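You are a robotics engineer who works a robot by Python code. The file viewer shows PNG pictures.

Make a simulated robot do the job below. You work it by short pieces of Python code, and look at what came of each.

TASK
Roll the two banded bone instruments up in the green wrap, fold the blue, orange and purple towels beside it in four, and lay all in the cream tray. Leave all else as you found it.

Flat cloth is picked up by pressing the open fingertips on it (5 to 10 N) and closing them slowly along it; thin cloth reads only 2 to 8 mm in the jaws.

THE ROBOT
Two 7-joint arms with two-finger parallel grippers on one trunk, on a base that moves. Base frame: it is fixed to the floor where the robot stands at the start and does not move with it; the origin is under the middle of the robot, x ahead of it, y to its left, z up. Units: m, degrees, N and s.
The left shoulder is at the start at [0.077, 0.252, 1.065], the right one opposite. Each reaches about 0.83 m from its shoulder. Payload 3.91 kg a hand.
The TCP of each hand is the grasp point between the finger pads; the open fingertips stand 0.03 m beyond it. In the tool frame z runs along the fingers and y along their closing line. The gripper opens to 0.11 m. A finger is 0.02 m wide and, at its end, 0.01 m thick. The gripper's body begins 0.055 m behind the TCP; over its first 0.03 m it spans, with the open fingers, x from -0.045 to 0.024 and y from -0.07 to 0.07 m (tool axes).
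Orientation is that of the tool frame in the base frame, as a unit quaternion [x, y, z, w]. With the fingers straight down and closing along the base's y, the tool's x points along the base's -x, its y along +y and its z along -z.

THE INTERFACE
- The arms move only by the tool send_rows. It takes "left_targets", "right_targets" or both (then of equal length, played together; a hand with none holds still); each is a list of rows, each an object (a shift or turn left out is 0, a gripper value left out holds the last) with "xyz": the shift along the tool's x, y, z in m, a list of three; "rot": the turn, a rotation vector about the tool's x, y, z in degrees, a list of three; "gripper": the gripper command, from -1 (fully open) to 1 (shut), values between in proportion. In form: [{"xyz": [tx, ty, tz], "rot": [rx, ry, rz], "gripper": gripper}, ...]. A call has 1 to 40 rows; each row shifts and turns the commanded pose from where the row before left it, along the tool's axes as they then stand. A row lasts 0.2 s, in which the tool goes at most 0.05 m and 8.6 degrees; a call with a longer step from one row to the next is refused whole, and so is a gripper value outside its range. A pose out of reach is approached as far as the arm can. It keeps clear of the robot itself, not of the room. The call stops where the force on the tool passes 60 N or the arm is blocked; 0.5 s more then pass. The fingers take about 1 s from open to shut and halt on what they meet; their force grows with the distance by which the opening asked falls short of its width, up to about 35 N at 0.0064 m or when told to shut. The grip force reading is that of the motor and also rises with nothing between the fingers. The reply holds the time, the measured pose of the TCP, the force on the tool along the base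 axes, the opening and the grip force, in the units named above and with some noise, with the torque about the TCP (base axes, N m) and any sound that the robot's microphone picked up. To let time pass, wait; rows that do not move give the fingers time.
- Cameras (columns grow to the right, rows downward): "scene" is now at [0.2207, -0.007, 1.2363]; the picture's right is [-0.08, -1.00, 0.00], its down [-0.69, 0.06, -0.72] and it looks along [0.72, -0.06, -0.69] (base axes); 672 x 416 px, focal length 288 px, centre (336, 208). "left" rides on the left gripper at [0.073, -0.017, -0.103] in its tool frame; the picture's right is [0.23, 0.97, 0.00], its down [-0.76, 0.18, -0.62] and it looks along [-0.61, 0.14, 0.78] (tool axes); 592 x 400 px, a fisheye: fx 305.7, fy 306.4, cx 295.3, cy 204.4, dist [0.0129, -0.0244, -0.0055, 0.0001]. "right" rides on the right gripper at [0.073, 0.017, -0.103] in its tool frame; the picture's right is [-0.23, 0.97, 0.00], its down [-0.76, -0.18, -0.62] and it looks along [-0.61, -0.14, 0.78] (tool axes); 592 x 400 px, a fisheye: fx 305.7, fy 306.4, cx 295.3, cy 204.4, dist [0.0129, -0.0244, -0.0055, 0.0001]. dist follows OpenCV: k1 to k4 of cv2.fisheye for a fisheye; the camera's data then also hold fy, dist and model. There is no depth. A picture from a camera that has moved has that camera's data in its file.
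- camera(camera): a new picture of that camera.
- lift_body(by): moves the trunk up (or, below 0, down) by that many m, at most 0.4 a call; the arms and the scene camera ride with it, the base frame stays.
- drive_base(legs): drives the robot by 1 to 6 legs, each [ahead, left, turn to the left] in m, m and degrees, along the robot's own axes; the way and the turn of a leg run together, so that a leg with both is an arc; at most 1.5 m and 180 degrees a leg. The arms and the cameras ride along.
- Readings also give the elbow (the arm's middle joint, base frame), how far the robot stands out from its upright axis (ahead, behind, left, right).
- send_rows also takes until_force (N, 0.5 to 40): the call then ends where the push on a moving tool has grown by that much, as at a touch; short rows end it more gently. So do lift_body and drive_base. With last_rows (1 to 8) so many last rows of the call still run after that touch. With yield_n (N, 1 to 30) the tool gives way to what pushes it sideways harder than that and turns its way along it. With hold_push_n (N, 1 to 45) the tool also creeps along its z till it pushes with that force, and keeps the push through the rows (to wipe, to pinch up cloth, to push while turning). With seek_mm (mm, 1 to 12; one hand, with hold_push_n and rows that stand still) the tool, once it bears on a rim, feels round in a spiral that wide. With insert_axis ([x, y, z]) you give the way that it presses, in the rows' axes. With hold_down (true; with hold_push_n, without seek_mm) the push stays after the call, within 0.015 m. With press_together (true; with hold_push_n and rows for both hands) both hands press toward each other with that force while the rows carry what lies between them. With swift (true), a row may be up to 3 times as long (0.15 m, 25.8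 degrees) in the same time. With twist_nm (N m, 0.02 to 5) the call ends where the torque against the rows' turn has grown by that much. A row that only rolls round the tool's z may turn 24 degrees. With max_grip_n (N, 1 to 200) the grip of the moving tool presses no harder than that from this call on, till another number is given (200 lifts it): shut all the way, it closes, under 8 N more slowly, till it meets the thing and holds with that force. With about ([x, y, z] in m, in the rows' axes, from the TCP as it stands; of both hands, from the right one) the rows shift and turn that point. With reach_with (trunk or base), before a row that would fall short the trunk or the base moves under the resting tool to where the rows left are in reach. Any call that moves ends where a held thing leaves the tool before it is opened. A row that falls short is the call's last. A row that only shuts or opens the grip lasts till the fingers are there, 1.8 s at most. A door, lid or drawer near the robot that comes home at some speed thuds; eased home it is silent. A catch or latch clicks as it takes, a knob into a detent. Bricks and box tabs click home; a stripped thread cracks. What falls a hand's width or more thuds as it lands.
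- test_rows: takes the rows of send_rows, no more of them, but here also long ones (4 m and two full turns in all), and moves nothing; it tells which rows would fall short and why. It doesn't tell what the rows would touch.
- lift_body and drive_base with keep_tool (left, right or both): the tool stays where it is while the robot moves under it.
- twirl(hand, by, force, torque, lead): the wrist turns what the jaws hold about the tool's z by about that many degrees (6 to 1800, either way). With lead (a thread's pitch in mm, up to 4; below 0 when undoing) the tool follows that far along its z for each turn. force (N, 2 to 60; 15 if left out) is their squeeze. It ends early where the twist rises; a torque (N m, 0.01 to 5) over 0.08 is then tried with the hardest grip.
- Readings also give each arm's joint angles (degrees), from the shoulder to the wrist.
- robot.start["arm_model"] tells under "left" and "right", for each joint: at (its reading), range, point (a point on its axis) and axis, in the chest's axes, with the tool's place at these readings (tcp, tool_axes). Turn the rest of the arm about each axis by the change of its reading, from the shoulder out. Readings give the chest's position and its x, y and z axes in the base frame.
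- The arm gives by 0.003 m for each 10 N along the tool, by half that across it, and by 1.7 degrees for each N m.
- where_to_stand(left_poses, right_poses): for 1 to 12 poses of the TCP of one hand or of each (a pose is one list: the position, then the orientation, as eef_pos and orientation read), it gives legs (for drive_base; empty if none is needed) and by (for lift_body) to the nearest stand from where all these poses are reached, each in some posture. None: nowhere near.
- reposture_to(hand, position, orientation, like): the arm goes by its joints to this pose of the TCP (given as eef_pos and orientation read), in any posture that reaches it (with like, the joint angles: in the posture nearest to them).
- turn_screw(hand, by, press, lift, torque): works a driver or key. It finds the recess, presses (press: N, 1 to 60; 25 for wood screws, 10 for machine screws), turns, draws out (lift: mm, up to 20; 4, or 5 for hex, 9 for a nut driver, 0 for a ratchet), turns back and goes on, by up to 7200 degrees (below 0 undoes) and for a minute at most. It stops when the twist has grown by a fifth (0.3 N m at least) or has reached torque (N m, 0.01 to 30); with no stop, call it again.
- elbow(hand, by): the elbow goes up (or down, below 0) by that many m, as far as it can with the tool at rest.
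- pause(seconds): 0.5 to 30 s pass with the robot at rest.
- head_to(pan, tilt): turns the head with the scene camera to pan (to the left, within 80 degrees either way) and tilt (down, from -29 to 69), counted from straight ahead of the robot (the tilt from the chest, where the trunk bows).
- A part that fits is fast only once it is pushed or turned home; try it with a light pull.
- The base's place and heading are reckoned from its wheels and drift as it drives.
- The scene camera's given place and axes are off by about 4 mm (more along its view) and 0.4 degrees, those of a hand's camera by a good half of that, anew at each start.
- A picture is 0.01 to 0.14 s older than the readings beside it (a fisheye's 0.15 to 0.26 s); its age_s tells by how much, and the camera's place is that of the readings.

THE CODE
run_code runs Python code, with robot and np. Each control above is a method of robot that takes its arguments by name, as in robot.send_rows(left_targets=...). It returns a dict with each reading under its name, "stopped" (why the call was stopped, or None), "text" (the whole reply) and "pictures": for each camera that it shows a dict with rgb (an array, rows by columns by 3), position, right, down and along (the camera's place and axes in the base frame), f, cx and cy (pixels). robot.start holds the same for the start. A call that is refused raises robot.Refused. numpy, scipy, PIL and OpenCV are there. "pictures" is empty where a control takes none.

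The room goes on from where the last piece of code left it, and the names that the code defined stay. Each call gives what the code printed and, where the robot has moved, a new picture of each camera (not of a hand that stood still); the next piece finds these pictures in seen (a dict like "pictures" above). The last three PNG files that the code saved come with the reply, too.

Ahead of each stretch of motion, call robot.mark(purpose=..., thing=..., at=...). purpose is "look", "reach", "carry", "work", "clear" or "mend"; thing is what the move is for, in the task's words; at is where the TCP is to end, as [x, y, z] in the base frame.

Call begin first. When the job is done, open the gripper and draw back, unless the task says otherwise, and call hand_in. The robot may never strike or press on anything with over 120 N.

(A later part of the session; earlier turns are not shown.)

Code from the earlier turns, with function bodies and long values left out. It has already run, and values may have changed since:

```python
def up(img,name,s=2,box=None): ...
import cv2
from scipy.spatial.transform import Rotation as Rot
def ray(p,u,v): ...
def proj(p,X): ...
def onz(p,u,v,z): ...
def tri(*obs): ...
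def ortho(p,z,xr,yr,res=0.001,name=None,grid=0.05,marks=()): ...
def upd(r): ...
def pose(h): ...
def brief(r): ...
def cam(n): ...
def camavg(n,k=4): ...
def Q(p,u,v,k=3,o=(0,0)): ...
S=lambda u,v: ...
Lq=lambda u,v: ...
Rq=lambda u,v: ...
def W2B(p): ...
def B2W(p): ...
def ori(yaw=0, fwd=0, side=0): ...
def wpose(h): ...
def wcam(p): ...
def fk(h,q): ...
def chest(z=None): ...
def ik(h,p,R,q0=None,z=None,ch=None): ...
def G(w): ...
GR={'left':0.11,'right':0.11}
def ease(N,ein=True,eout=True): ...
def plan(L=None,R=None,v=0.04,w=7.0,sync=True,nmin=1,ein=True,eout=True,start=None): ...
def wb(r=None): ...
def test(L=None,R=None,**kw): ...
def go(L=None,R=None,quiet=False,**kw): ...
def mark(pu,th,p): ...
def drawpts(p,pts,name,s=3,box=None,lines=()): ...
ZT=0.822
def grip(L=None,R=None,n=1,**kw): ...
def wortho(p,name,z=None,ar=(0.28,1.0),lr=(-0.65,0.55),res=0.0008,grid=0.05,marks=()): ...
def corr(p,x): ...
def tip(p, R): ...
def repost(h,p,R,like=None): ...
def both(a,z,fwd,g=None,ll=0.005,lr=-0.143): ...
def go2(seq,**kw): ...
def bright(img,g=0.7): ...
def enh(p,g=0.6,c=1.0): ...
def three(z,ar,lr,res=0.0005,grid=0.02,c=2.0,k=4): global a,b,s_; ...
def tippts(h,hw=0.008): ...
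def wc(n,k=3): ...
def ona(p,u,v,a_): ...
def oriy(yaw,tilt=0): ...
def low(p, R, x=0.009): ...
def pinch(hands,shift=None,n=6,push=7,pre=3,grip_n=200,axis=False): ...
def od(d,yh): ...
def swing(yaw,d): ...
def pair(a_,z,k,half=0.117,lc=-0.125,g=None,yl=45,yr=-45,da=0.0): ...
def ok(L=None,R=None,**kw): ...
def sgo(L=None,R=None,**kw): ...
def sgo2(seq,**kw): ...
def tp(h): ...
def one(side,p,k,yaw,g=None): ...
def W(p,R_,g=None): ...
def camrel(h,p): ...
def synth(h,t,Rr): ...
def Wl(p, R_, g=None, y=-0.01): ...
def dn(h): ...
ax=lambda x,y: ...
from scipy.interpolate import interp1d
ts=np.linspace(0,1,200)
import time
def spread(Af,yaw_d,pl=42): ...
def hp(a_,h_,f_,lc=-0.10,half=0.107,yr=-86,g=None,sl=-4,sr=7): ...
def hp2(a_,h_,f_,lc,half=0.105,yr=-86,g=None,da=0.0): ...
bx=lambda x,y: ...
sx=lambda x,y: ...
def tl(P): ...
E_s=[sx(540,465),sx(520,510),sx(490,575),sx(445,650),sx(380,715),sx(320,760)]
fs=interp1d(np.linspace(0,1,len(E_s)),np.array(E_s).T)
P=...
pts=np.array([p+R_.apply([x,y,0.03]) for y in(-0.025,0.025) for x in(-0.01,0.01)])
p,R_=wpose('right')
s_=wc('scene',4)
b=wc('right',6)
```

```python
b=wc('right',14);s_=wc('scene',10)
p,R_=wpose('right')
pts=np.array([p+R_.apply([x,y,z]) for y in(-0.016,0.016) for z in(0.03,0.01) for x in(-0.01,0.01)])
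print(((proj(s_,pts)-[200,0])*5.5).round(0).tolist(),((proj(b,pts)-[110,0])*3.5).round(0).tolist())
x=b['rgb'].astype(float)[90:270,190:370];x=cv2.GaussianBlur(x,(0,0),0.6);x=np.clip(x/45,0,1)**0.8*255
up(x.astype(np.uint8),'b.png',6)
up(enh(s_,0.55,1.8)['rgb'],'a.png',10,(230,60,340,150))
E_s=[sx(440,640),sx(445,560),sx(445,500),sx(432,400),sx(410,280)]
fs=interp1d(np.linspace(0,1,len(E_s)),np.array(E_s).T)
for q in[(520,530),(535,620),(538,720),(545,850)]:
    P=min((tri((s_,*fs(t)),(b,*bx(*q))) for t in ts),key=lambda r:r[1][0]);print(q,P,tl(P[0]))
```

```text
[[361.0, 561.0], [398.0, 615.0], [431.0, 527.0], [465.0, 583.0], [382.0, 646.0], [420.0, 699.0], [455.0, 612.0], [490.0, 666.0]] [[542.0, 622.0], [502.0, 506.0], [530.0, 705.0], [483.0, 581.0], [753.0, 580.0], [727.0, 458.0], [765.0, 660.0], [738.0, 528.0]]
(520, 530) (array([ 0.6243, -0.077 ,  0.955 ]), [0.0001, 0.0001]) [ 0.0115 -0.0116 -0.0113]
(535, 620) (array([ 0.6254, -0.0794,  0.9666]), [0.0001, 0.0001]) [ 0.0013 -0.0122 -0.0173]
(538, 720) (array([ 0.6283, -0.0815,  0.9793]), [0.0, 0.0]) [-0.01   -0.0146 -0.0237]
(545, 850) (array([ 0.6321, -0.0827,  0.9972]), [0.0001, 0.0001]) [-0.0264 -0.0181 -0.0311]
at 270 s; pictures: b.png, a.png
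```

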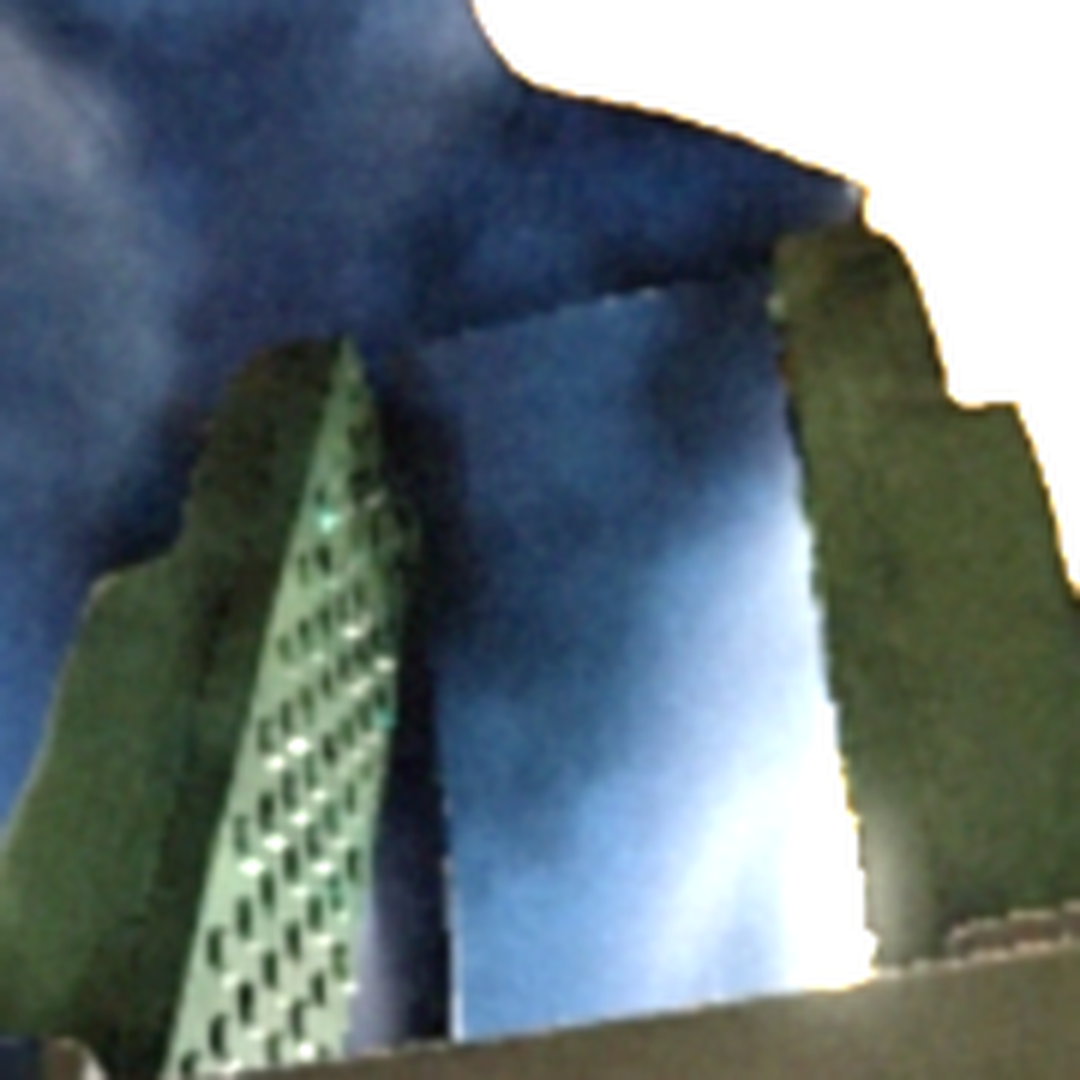

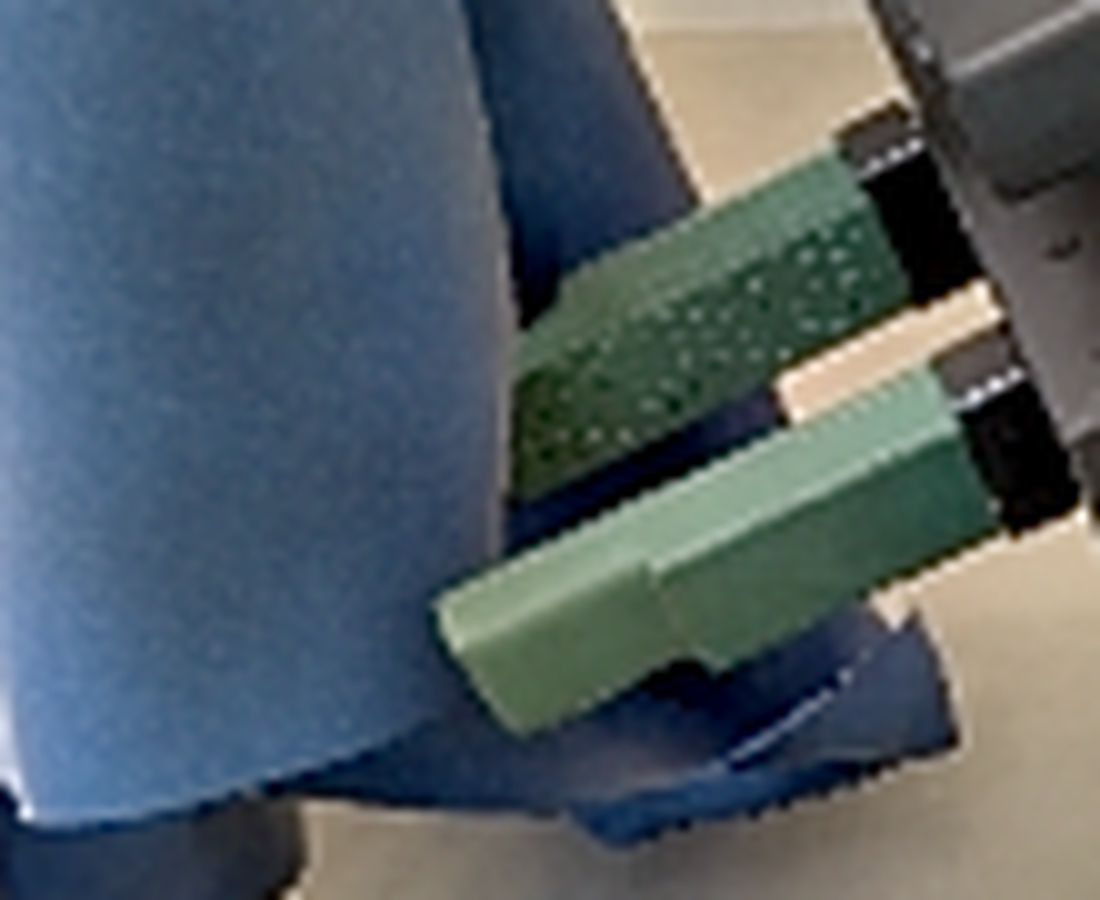

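```python
rows=[{'xyz':[-0.0005,-0.0012,0.0015],'gripper':G(0.032*(1-(i+1)/4))} for i in range(4)]+[{'gripper':1.0}]
upd(robot.send_rows(right_targets=rows,max_grip_n=200));GR['right']=0.0;wb()
s_=wc('scene',5);b=wc('right',8)
up(enh(s_,0.55,1.8)['rgb'],'a.png',10,(230,60,340,150))
x=b['rgb'].astype(float)[90:270,190:370];x=cv2.GaussianBlur(x,(0,0),0.6);x=np.clip(x/55,0,1)**0.8*255
up(x.astype(np.uint8),'b.png',6)
```

```text
t=271.4 stop=None
 left: p=[0.6438, -0.039, 1.2224] z=[0.55, 0.12, -0.82] y=[0.83, -0.08, 0.55] F=[-0.5, 0.5, -0.4] open=0.0019 ff=20.7 q=[150, 18, -79, 85, 82, -106, -29]
 right: p=[0.6199, -0.0865, 0.9717] z=[-0.2, 0.93, -0.31] y=[-0.98, -0.21, 0.0] F=[-0.3, 0.0, -1.8] open=0.0029 ff=6.2 q=[89, 19, -50, 84, 113, -67, -57]
 right joints allow a turn about the tool's z of: [250.0, -120.0]
at 272 s; pictures: scene, right, a.png, b.png
```

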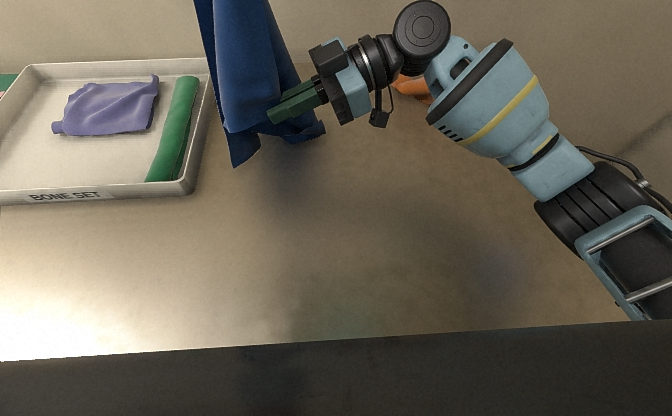

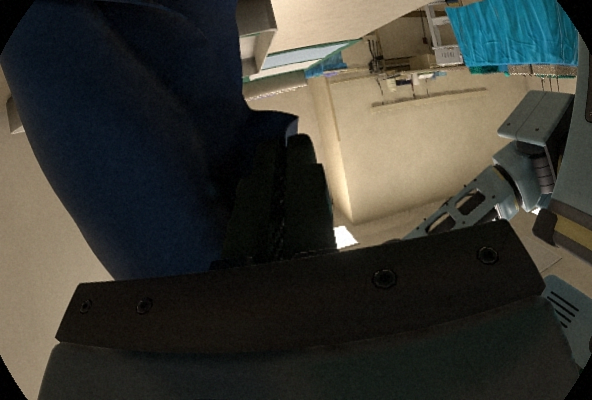

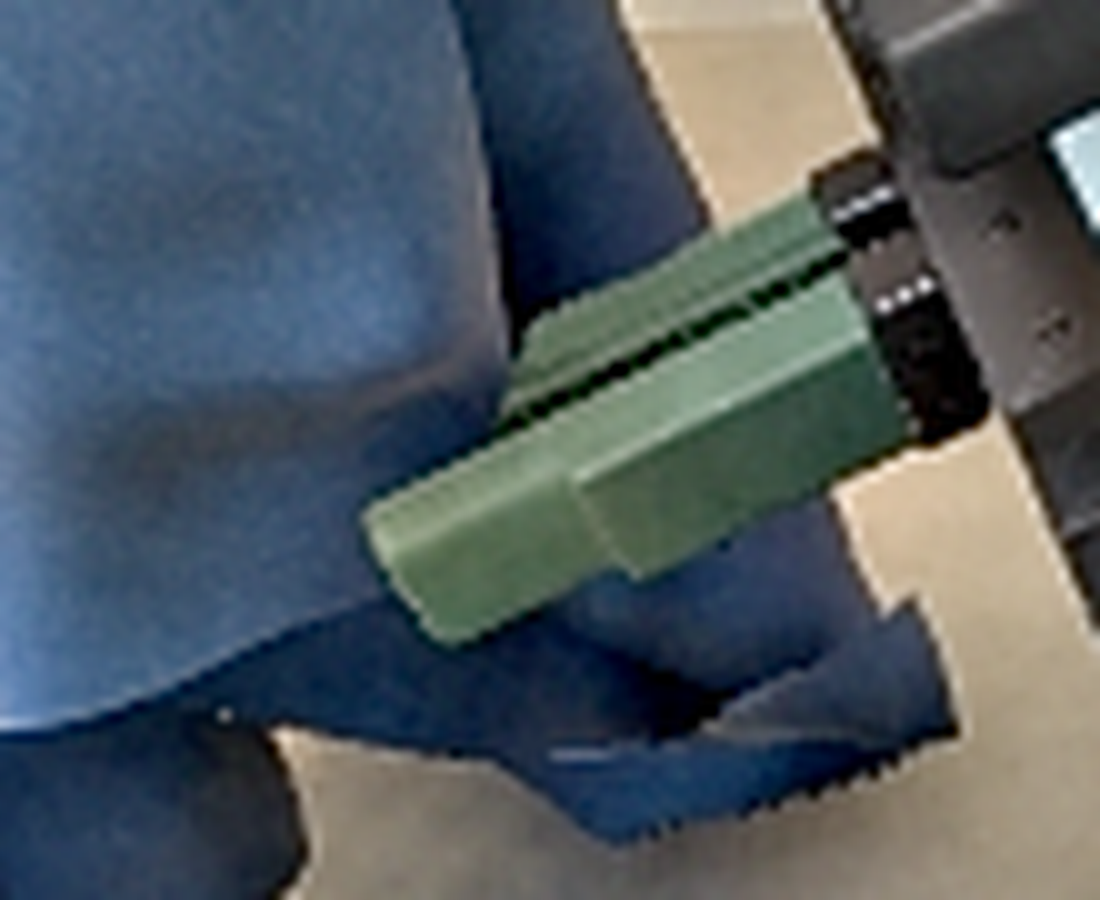

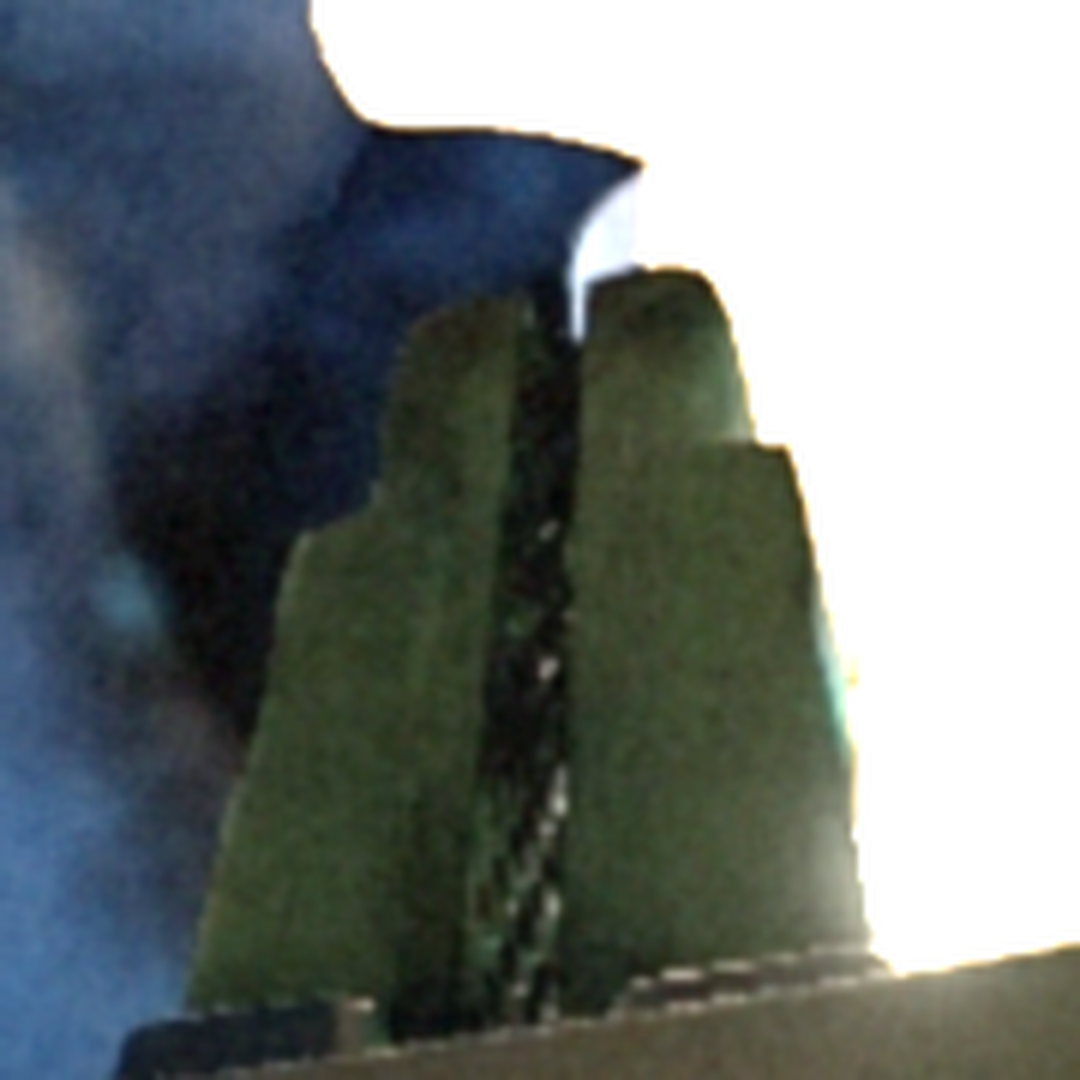

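```python
r=upd(robot.send_rows(right_targets=[{'gripper':1.0}]));print(r['right_opening'],r['right_finger_force'])
mark('work','blue towel',[0.62,-0.25,ZT+0.41])
B0=tp('left')-[0,0,ZT];A0=tp('right')-[0,0,ZT]
Lw=[];Rw=[]
for th,f in((22,0.2),(48,0.5),(72,0.8),(90,1.0)):
    Bp=B0+(np.array([0.635,-0.005,0.385])-B0)*f
    r_=0.235
    Ap=Bp+np.array([-0.045*np.cos(np.radians(th))+0.004,-r_*np.sin(np.radians(th)),-r_*np.cos(np.radians(th))])
    Lw.append(W(Bp,ori(-90,34+8*f,8-10*f)))
    Rw.append(W(Ap,Rot.from_euler('y',-42*f,degrees=True)*Rot.from_euler('z',12*(1-f)**2,degrees=True)*ori(90,0,72-70*f)))
    print(Bp.round(3),Ap.round(3),np.linalg.norm(Ap-Bp).round(3))
if r['right_opening']>0.001: sgo(L=Lw,R=Rw,v=0.03)
time.sleep(2.5)
s_=wc('scene',3);b=wc('right',3);a=wc('left',3)
up(enh(s_,0.55,1.8)['rgb'],'a.png',4,(160,0,460,200))
up(enh(a,0.55,1.6)['rgb'],'b.png',1.6)
up(enh(b,0.55,1.6)['rgb'],'c.png',1.6)
```

```text
0.0029 6.4
[ 0.655 -0.029  0.377] [ 0.618 -0.117  0.16 ] 0.238
[ 0.648 -0.02   0.38 ] [ 0.622 -0.195  0.223] 0.236
[ 0.64  -0.011  0.383] [ 0.63  -0.235  0.31 ] 0.235
[ 0.635 -0.005  0.385] [ 0.639 -0.24   0.385] 0.235
t=275.6 stop=None
 left: p=[0.6148, -0.0048, 1.2297] z=[0.67, -0.02, -0.74] y=[0.74, 0.02, 0.67] F=[-0.7, 0.2, -0.1] open=0.0019 ff=21.2 q=[149, 30, -73, 101, 80, -101, -19]
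 right: p=[0.6194, -0.2405, 1.2294] z=[0.67, 0.04, -0.74] y=[-0.74, -0.0, -0.67] F=[0.3, -1.4, -0.6] open=0.0029 ff=5.7 q=[144, 29, -68, 100, 77, -103, -24]
 left joints allow a turn about the tool's z of: [150.0, -190.0] | right joints allow a turn about the tool's z of: [200.0, -150.0]
at 279 s; pictures: scene, right, left, a.png, b.png, c.png
```

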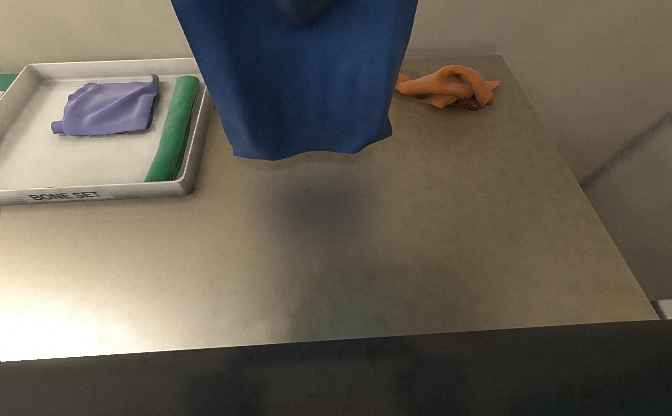

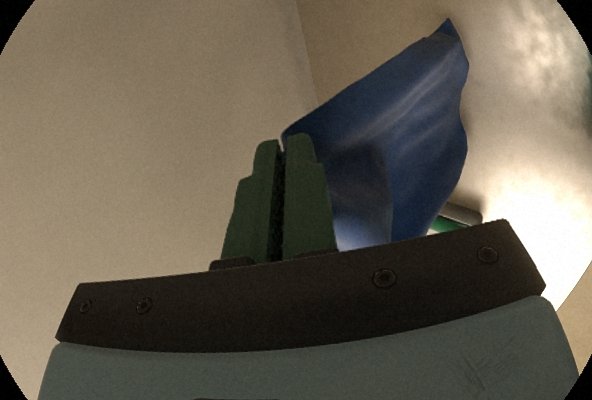

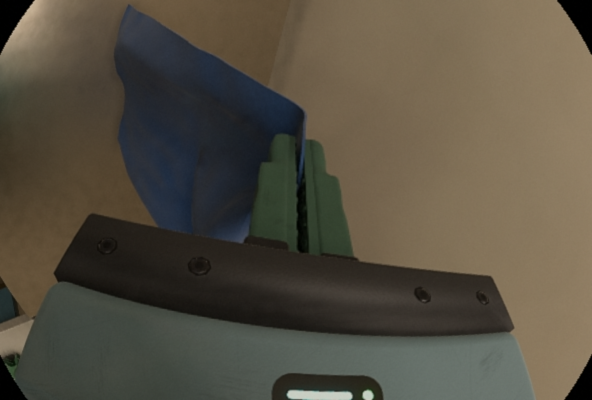

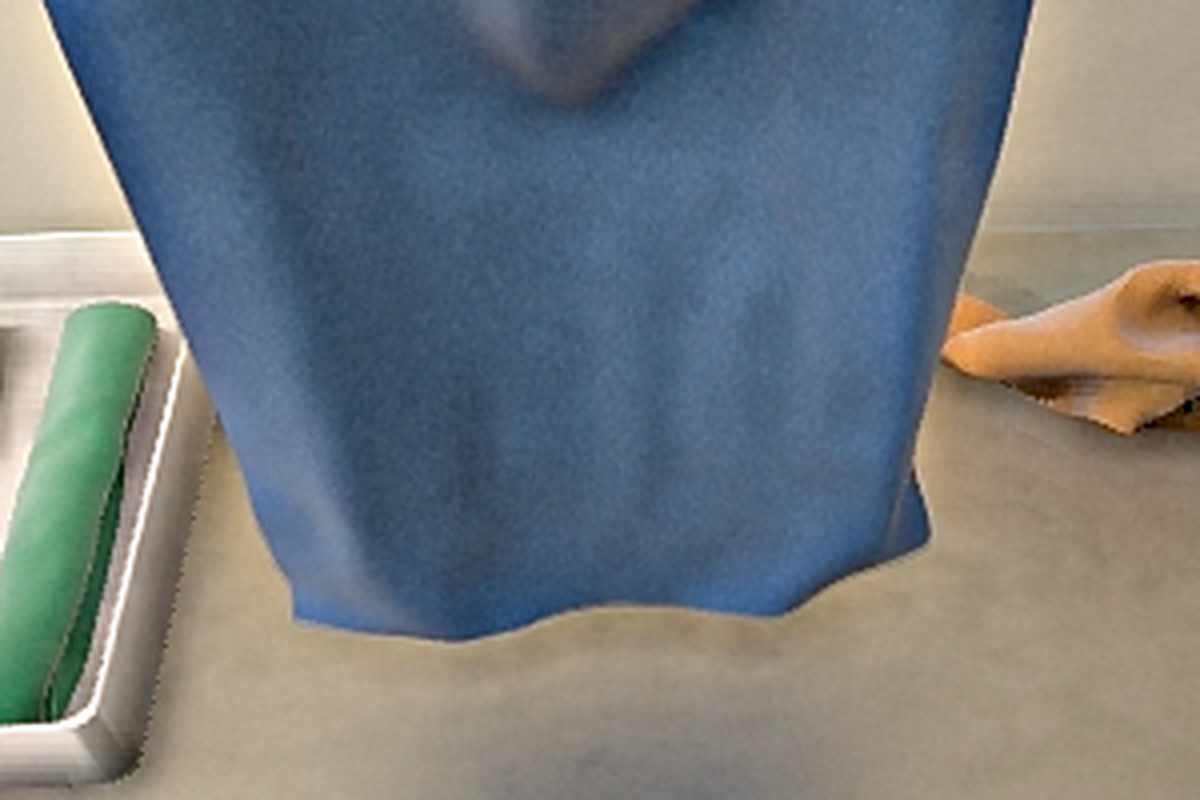

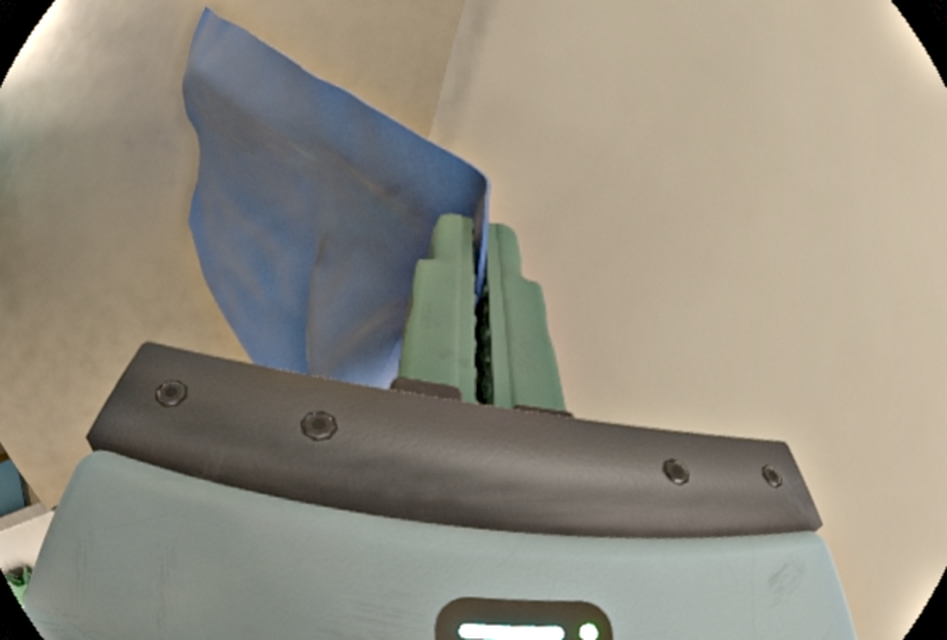

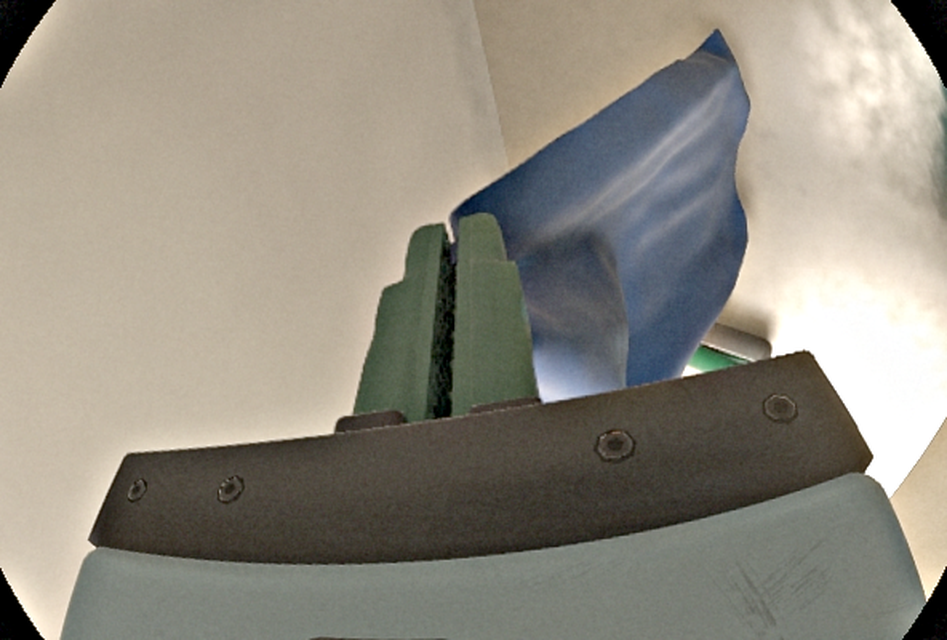

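```python
s_=wc('scene',5);b=wc('right',4);a=wc('left',4)
CL=tri((s_,160+295/4,620/4),(a,207/1.6,8/1.6));CR=tri((s_,160+930/4,542/4),(b,717/1.6,29/1.6))
print(CL,CR,np.linalg.norm(CL[0]-CR[0]))
def hq(a_,h_,f_,lc,half=0.127,g=None,da=0.0,s=2):
    RL=ori(-90,f_,-s);RR=ori(90,f_,s)
    return W((a_+da,lc+half,h_),RL,g),W((a_-da+0.004,lc-half+0.003,h_),RR,g)
seq=[hq(0.642,0.372,42,-0.122),hq(0.70,0.325,40,-0.118),hq(0.775,0.245,38,-0.115),hq(0.83,0.155,38,-0.115)]
print(ok(L=[s[0] for s in seq],R=[s[1] for s in seq]))
```

```text
(array([0.6392, 0.0253, 0.8462]), [0.0023, 0.0023]) (array([ 0.6503, -0.2569,  0.8717]), [0.006, 0.006]) 0.28356709964310034
True
at 279 s; pictures: scene
```

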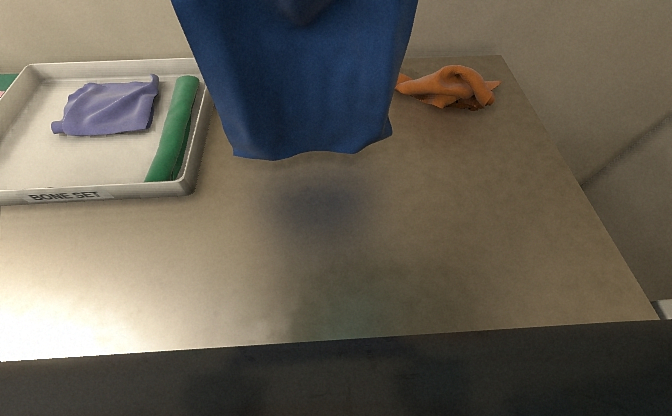

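```python
mark('work','blue towel',[0.81,0.01,ZT+0.18])
seq=[hq(0.640,0.375,42,-0.122),hq(0.685,0.338,40,-0.118),hq(0.775,0.25,38,-0.115),hq(0.835,0.16,38,-0.115)]
sgo2(seq,v=0.03)
time.sleep(1)
s_=wc('scene',5);b=wc('right',3);a=wc('left',3)
wortho(enh(s_,0.6,2),'a.png',z=ZT+0.003,ar=(0.55,0.95),lr=(-0.35,0.12),res=0.0005,grid=0.02)
up(enh(a,0.55,1.6)['rgb'],'b.png',1.5)
up(enh(b,0.55,1.6)['rgb'],'c.png',1.5)
```

```text
t=282.4 stop=None
 left: p=[0.8174, 0.0116, 1.0056] z=[0.62, -0.03, -0.78] y=[0.78, 0.02, 0.62] F=[-0.7, 0.2, 0.0] open=0.0019 ff=21.0 q=[125, 23, -85, 72, 63, -72, -36]
 right: p=[0.8202, -0.2409, 1.0055] z=[0.62, 0.02, -0.79] y=[-0.79, 0.02, -0.62] F=[0.3, -1.4, -0.8] open=0.0029 ff=5.3 q=[122, 19, -80, 68, 60, -74, -39]
 left joints allow a turn about the tool's z of: [140.0, -260.0] | right joints allow a turn about the tool's z of: [250.0, -140.0]
at 283 s; pictures: scene, right, left, a.png, b.png, c.png
```

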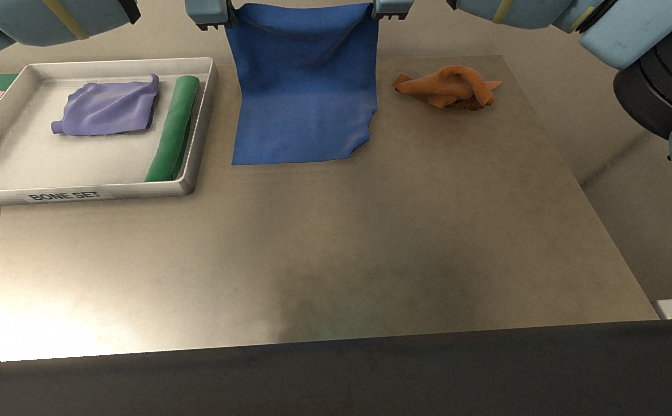

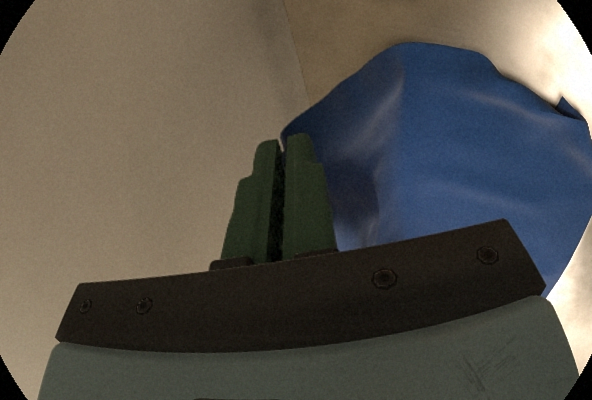

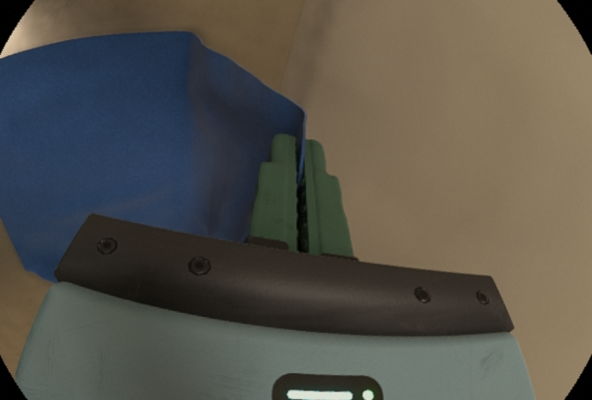

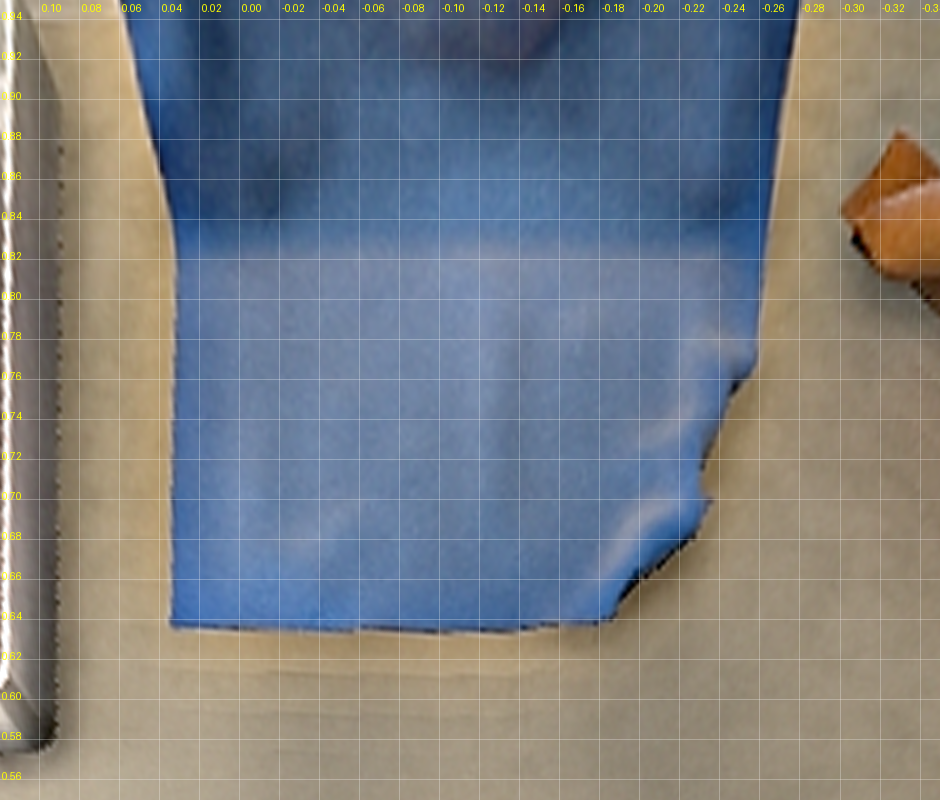

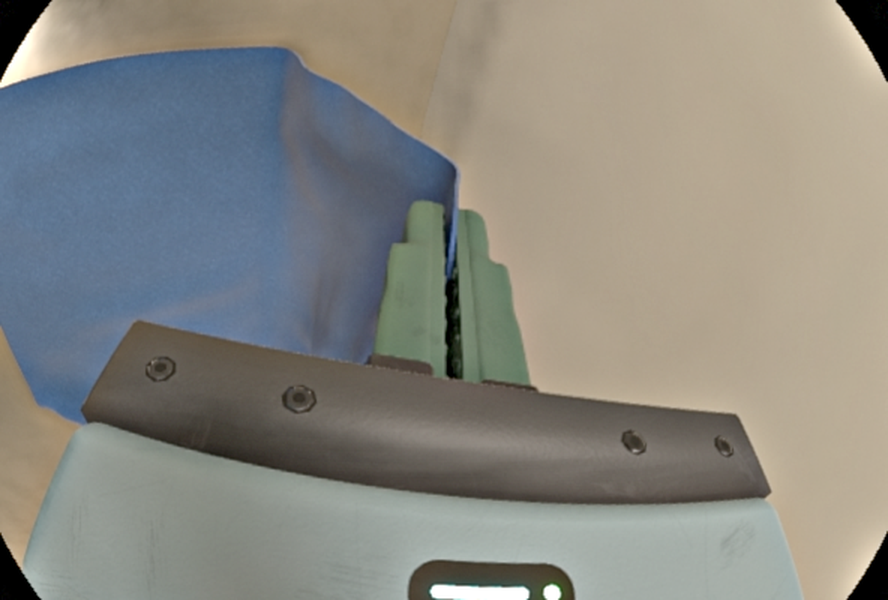

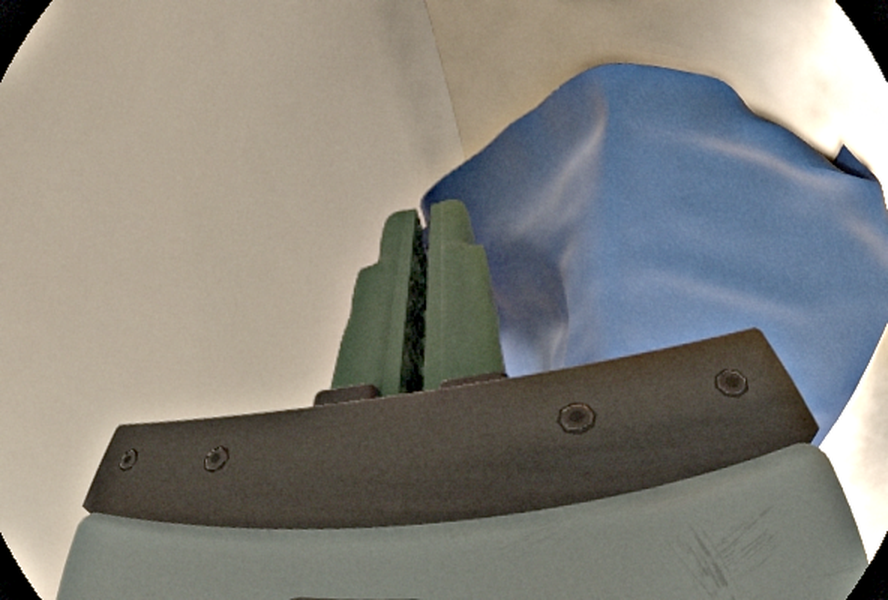

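```python
mark('mend','blue towel',[0.76,0.01,ZT+0.41])
seq=[hq(0.805,0.27,43,-0.115,half=0.128,s=-1),hq(0.785,0.39,48,-0.115,half=0.128,s=-2)]
seq2=[hq(0.775,0.368,47,-0.115,half=0.128,s=-2),hq(0.715,0.328,42,-0.115,half=0.128,s=-2),hq(0.615,0.27,32,-0.115,half=0.128,s=-2),hq(0.55,0.21,22,-0.115,half=0.128,s=-2),hq(0.52,0.16,14,-0.115,half=0.128,s=-2)]
if ok(L=[s[0] for s in seq+seq2],R=[s[1] for s in seq+seq2]):
    sgo2(seq,v=0.03)
    time.sleep(2.5)
    s_=wc('scene',3);b=wc('right',3);a=wc('left',3)
    up(enh(s_,0.55,1.8)['rgb'],'a.png',4,(160,0,460,200))
    up(enh(b,0.55,1.6)['rgb'],'c.png',2)
```

```text
t=285.3 stop=None
 left: p=[0.7632, 0.0128, 1.2326] z=[0.74, 0.02, -0.68] y=[0.68, -0.03, 0.74] F=[-0.5, 0.3, -0.1] open=0.0019 ff=20.9 q=[145, 22, -79, 73, 68, -87, -41]
 right: p=[0.7682, -0.2401, 1.2326] z=[0.74, -0.02, -0.67] y=[-0.67, -0.03, -0.74] F=[0.2, -1.5, -1.0] open=0.0029 ff=5.2 q=[142, 18, -74, 70, 64, -88, -43]
 left joints allow a turn about the tool's z of: [130.0, -260.0] | right joints allow a turn about the tool's z of: [250.0, -130.0]
at 288 s; pictures: scene, right, left, a.png, c.png
```

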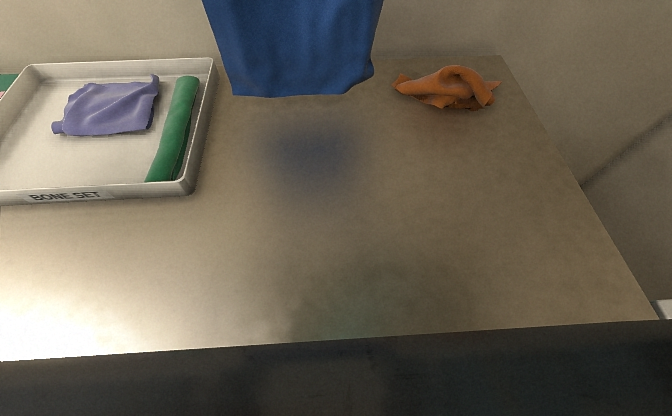

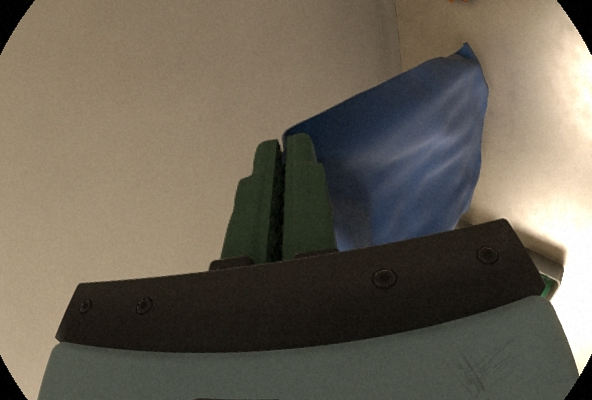

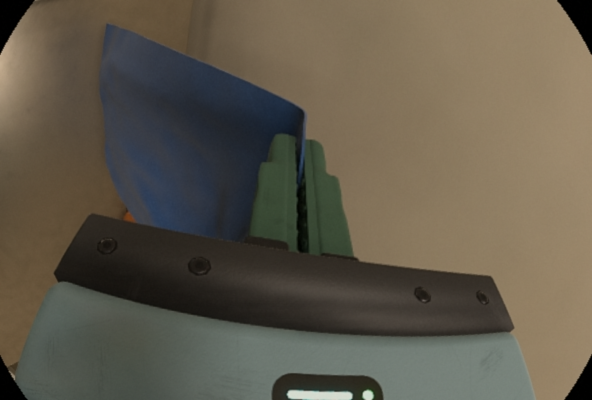

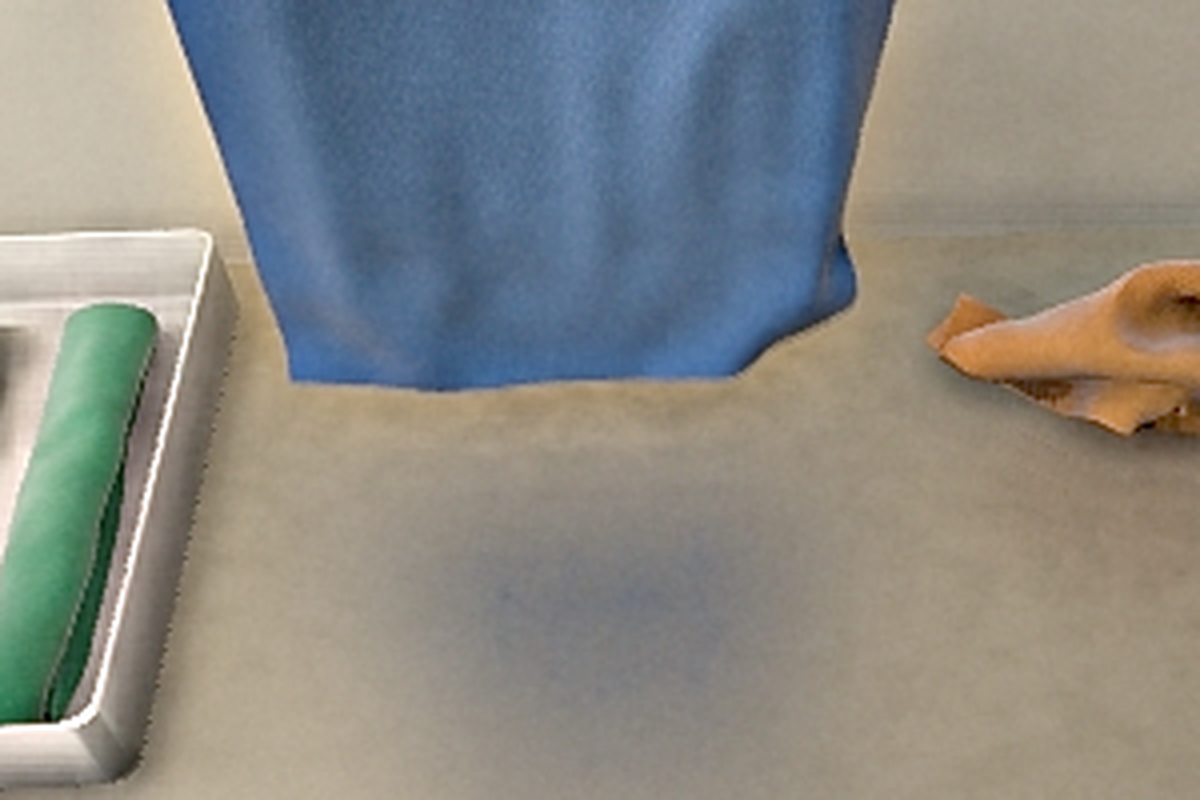

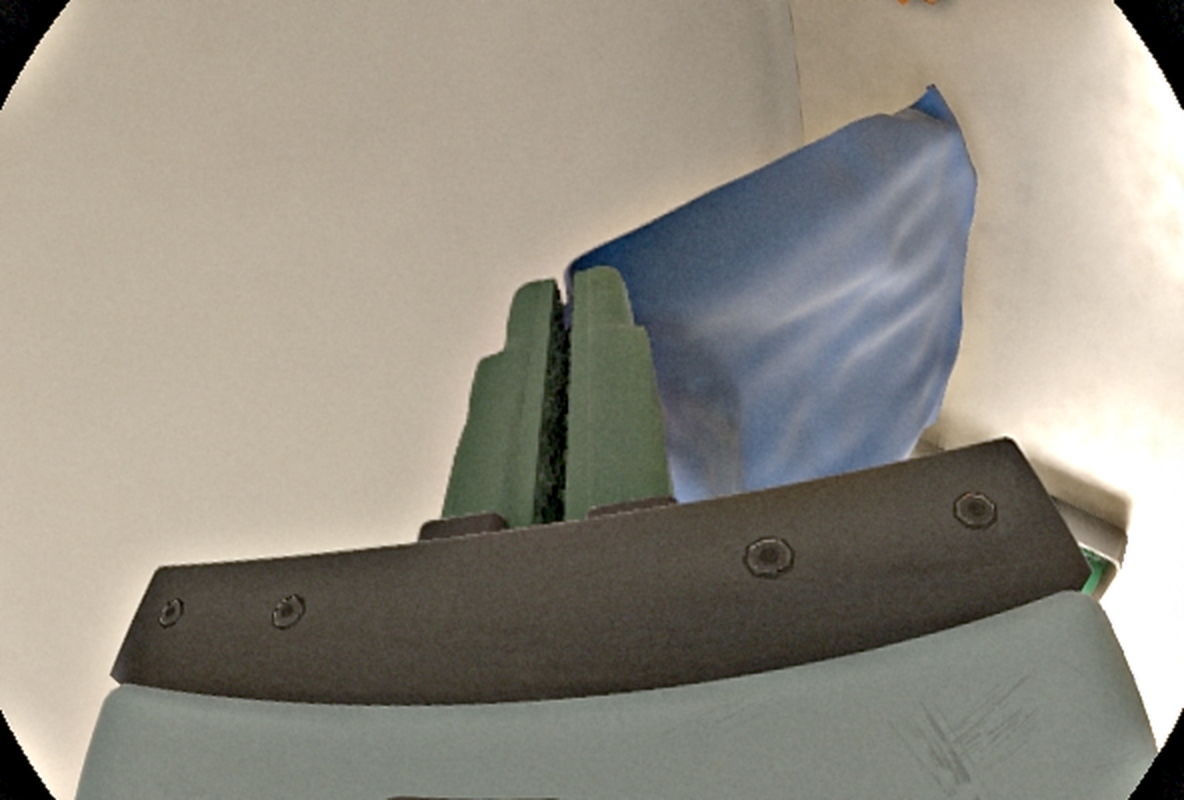

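```python
mark('work','blue towel',[0.515,0.01,ZT+0.19])
sgo2(seq2,v=0.03)
time.sleep(1)
s_=wc('scene',5);b=wc('right',3);a=wc('left',3)
wortho(enh(s_,0.6,2),'a.png',z=ZT+0.003,ar=(0.45,0.85),lr=(-0.35,0.12),res=0.0005,grid=0.02)
wortho(enh(a,0.6,2),'b.png',z=ZT+0.003,ar=(0.45,0.85),lr=(-0.35,0.12),res=0.0005,grid=0.02)
wortho(enh(b,0.6,2),'c.png',z=ZT+0.003,ar=(0.45,0.85),lr=(-0.35,0.12),res=0.0005,grid=0.02)
```

```text
t=291.6 stop=None
 left: p=[0.5136, 0.0124, 1.0091] z=[0.25, 0.04, -0.97] y=[0.97, -0.01, 0.25] F=[-0.1, 0.0, 0.1] open=0.0019 ff=21.1 q=[131, 37, -81, 126, 91, -100, -2]
 right: p=[0.5165, -0.2382, 1.0108] z=[0.24, -0.03, -0.97] y=[-0.97, -0.0, -0.24] F=[-0.1, -0.3, -0.3] open=0.0029 ff=5.7 q=[132, 34, -82, 123, 92, -98, -2]
 left joints allow a turn about the tool's z of: [170.0, -170.0] | right joints allow a turn about the tool's z of: [170.0, -170.0]
at 292 s; pictures: scene, right, left, a.png, b.png, c.png
```

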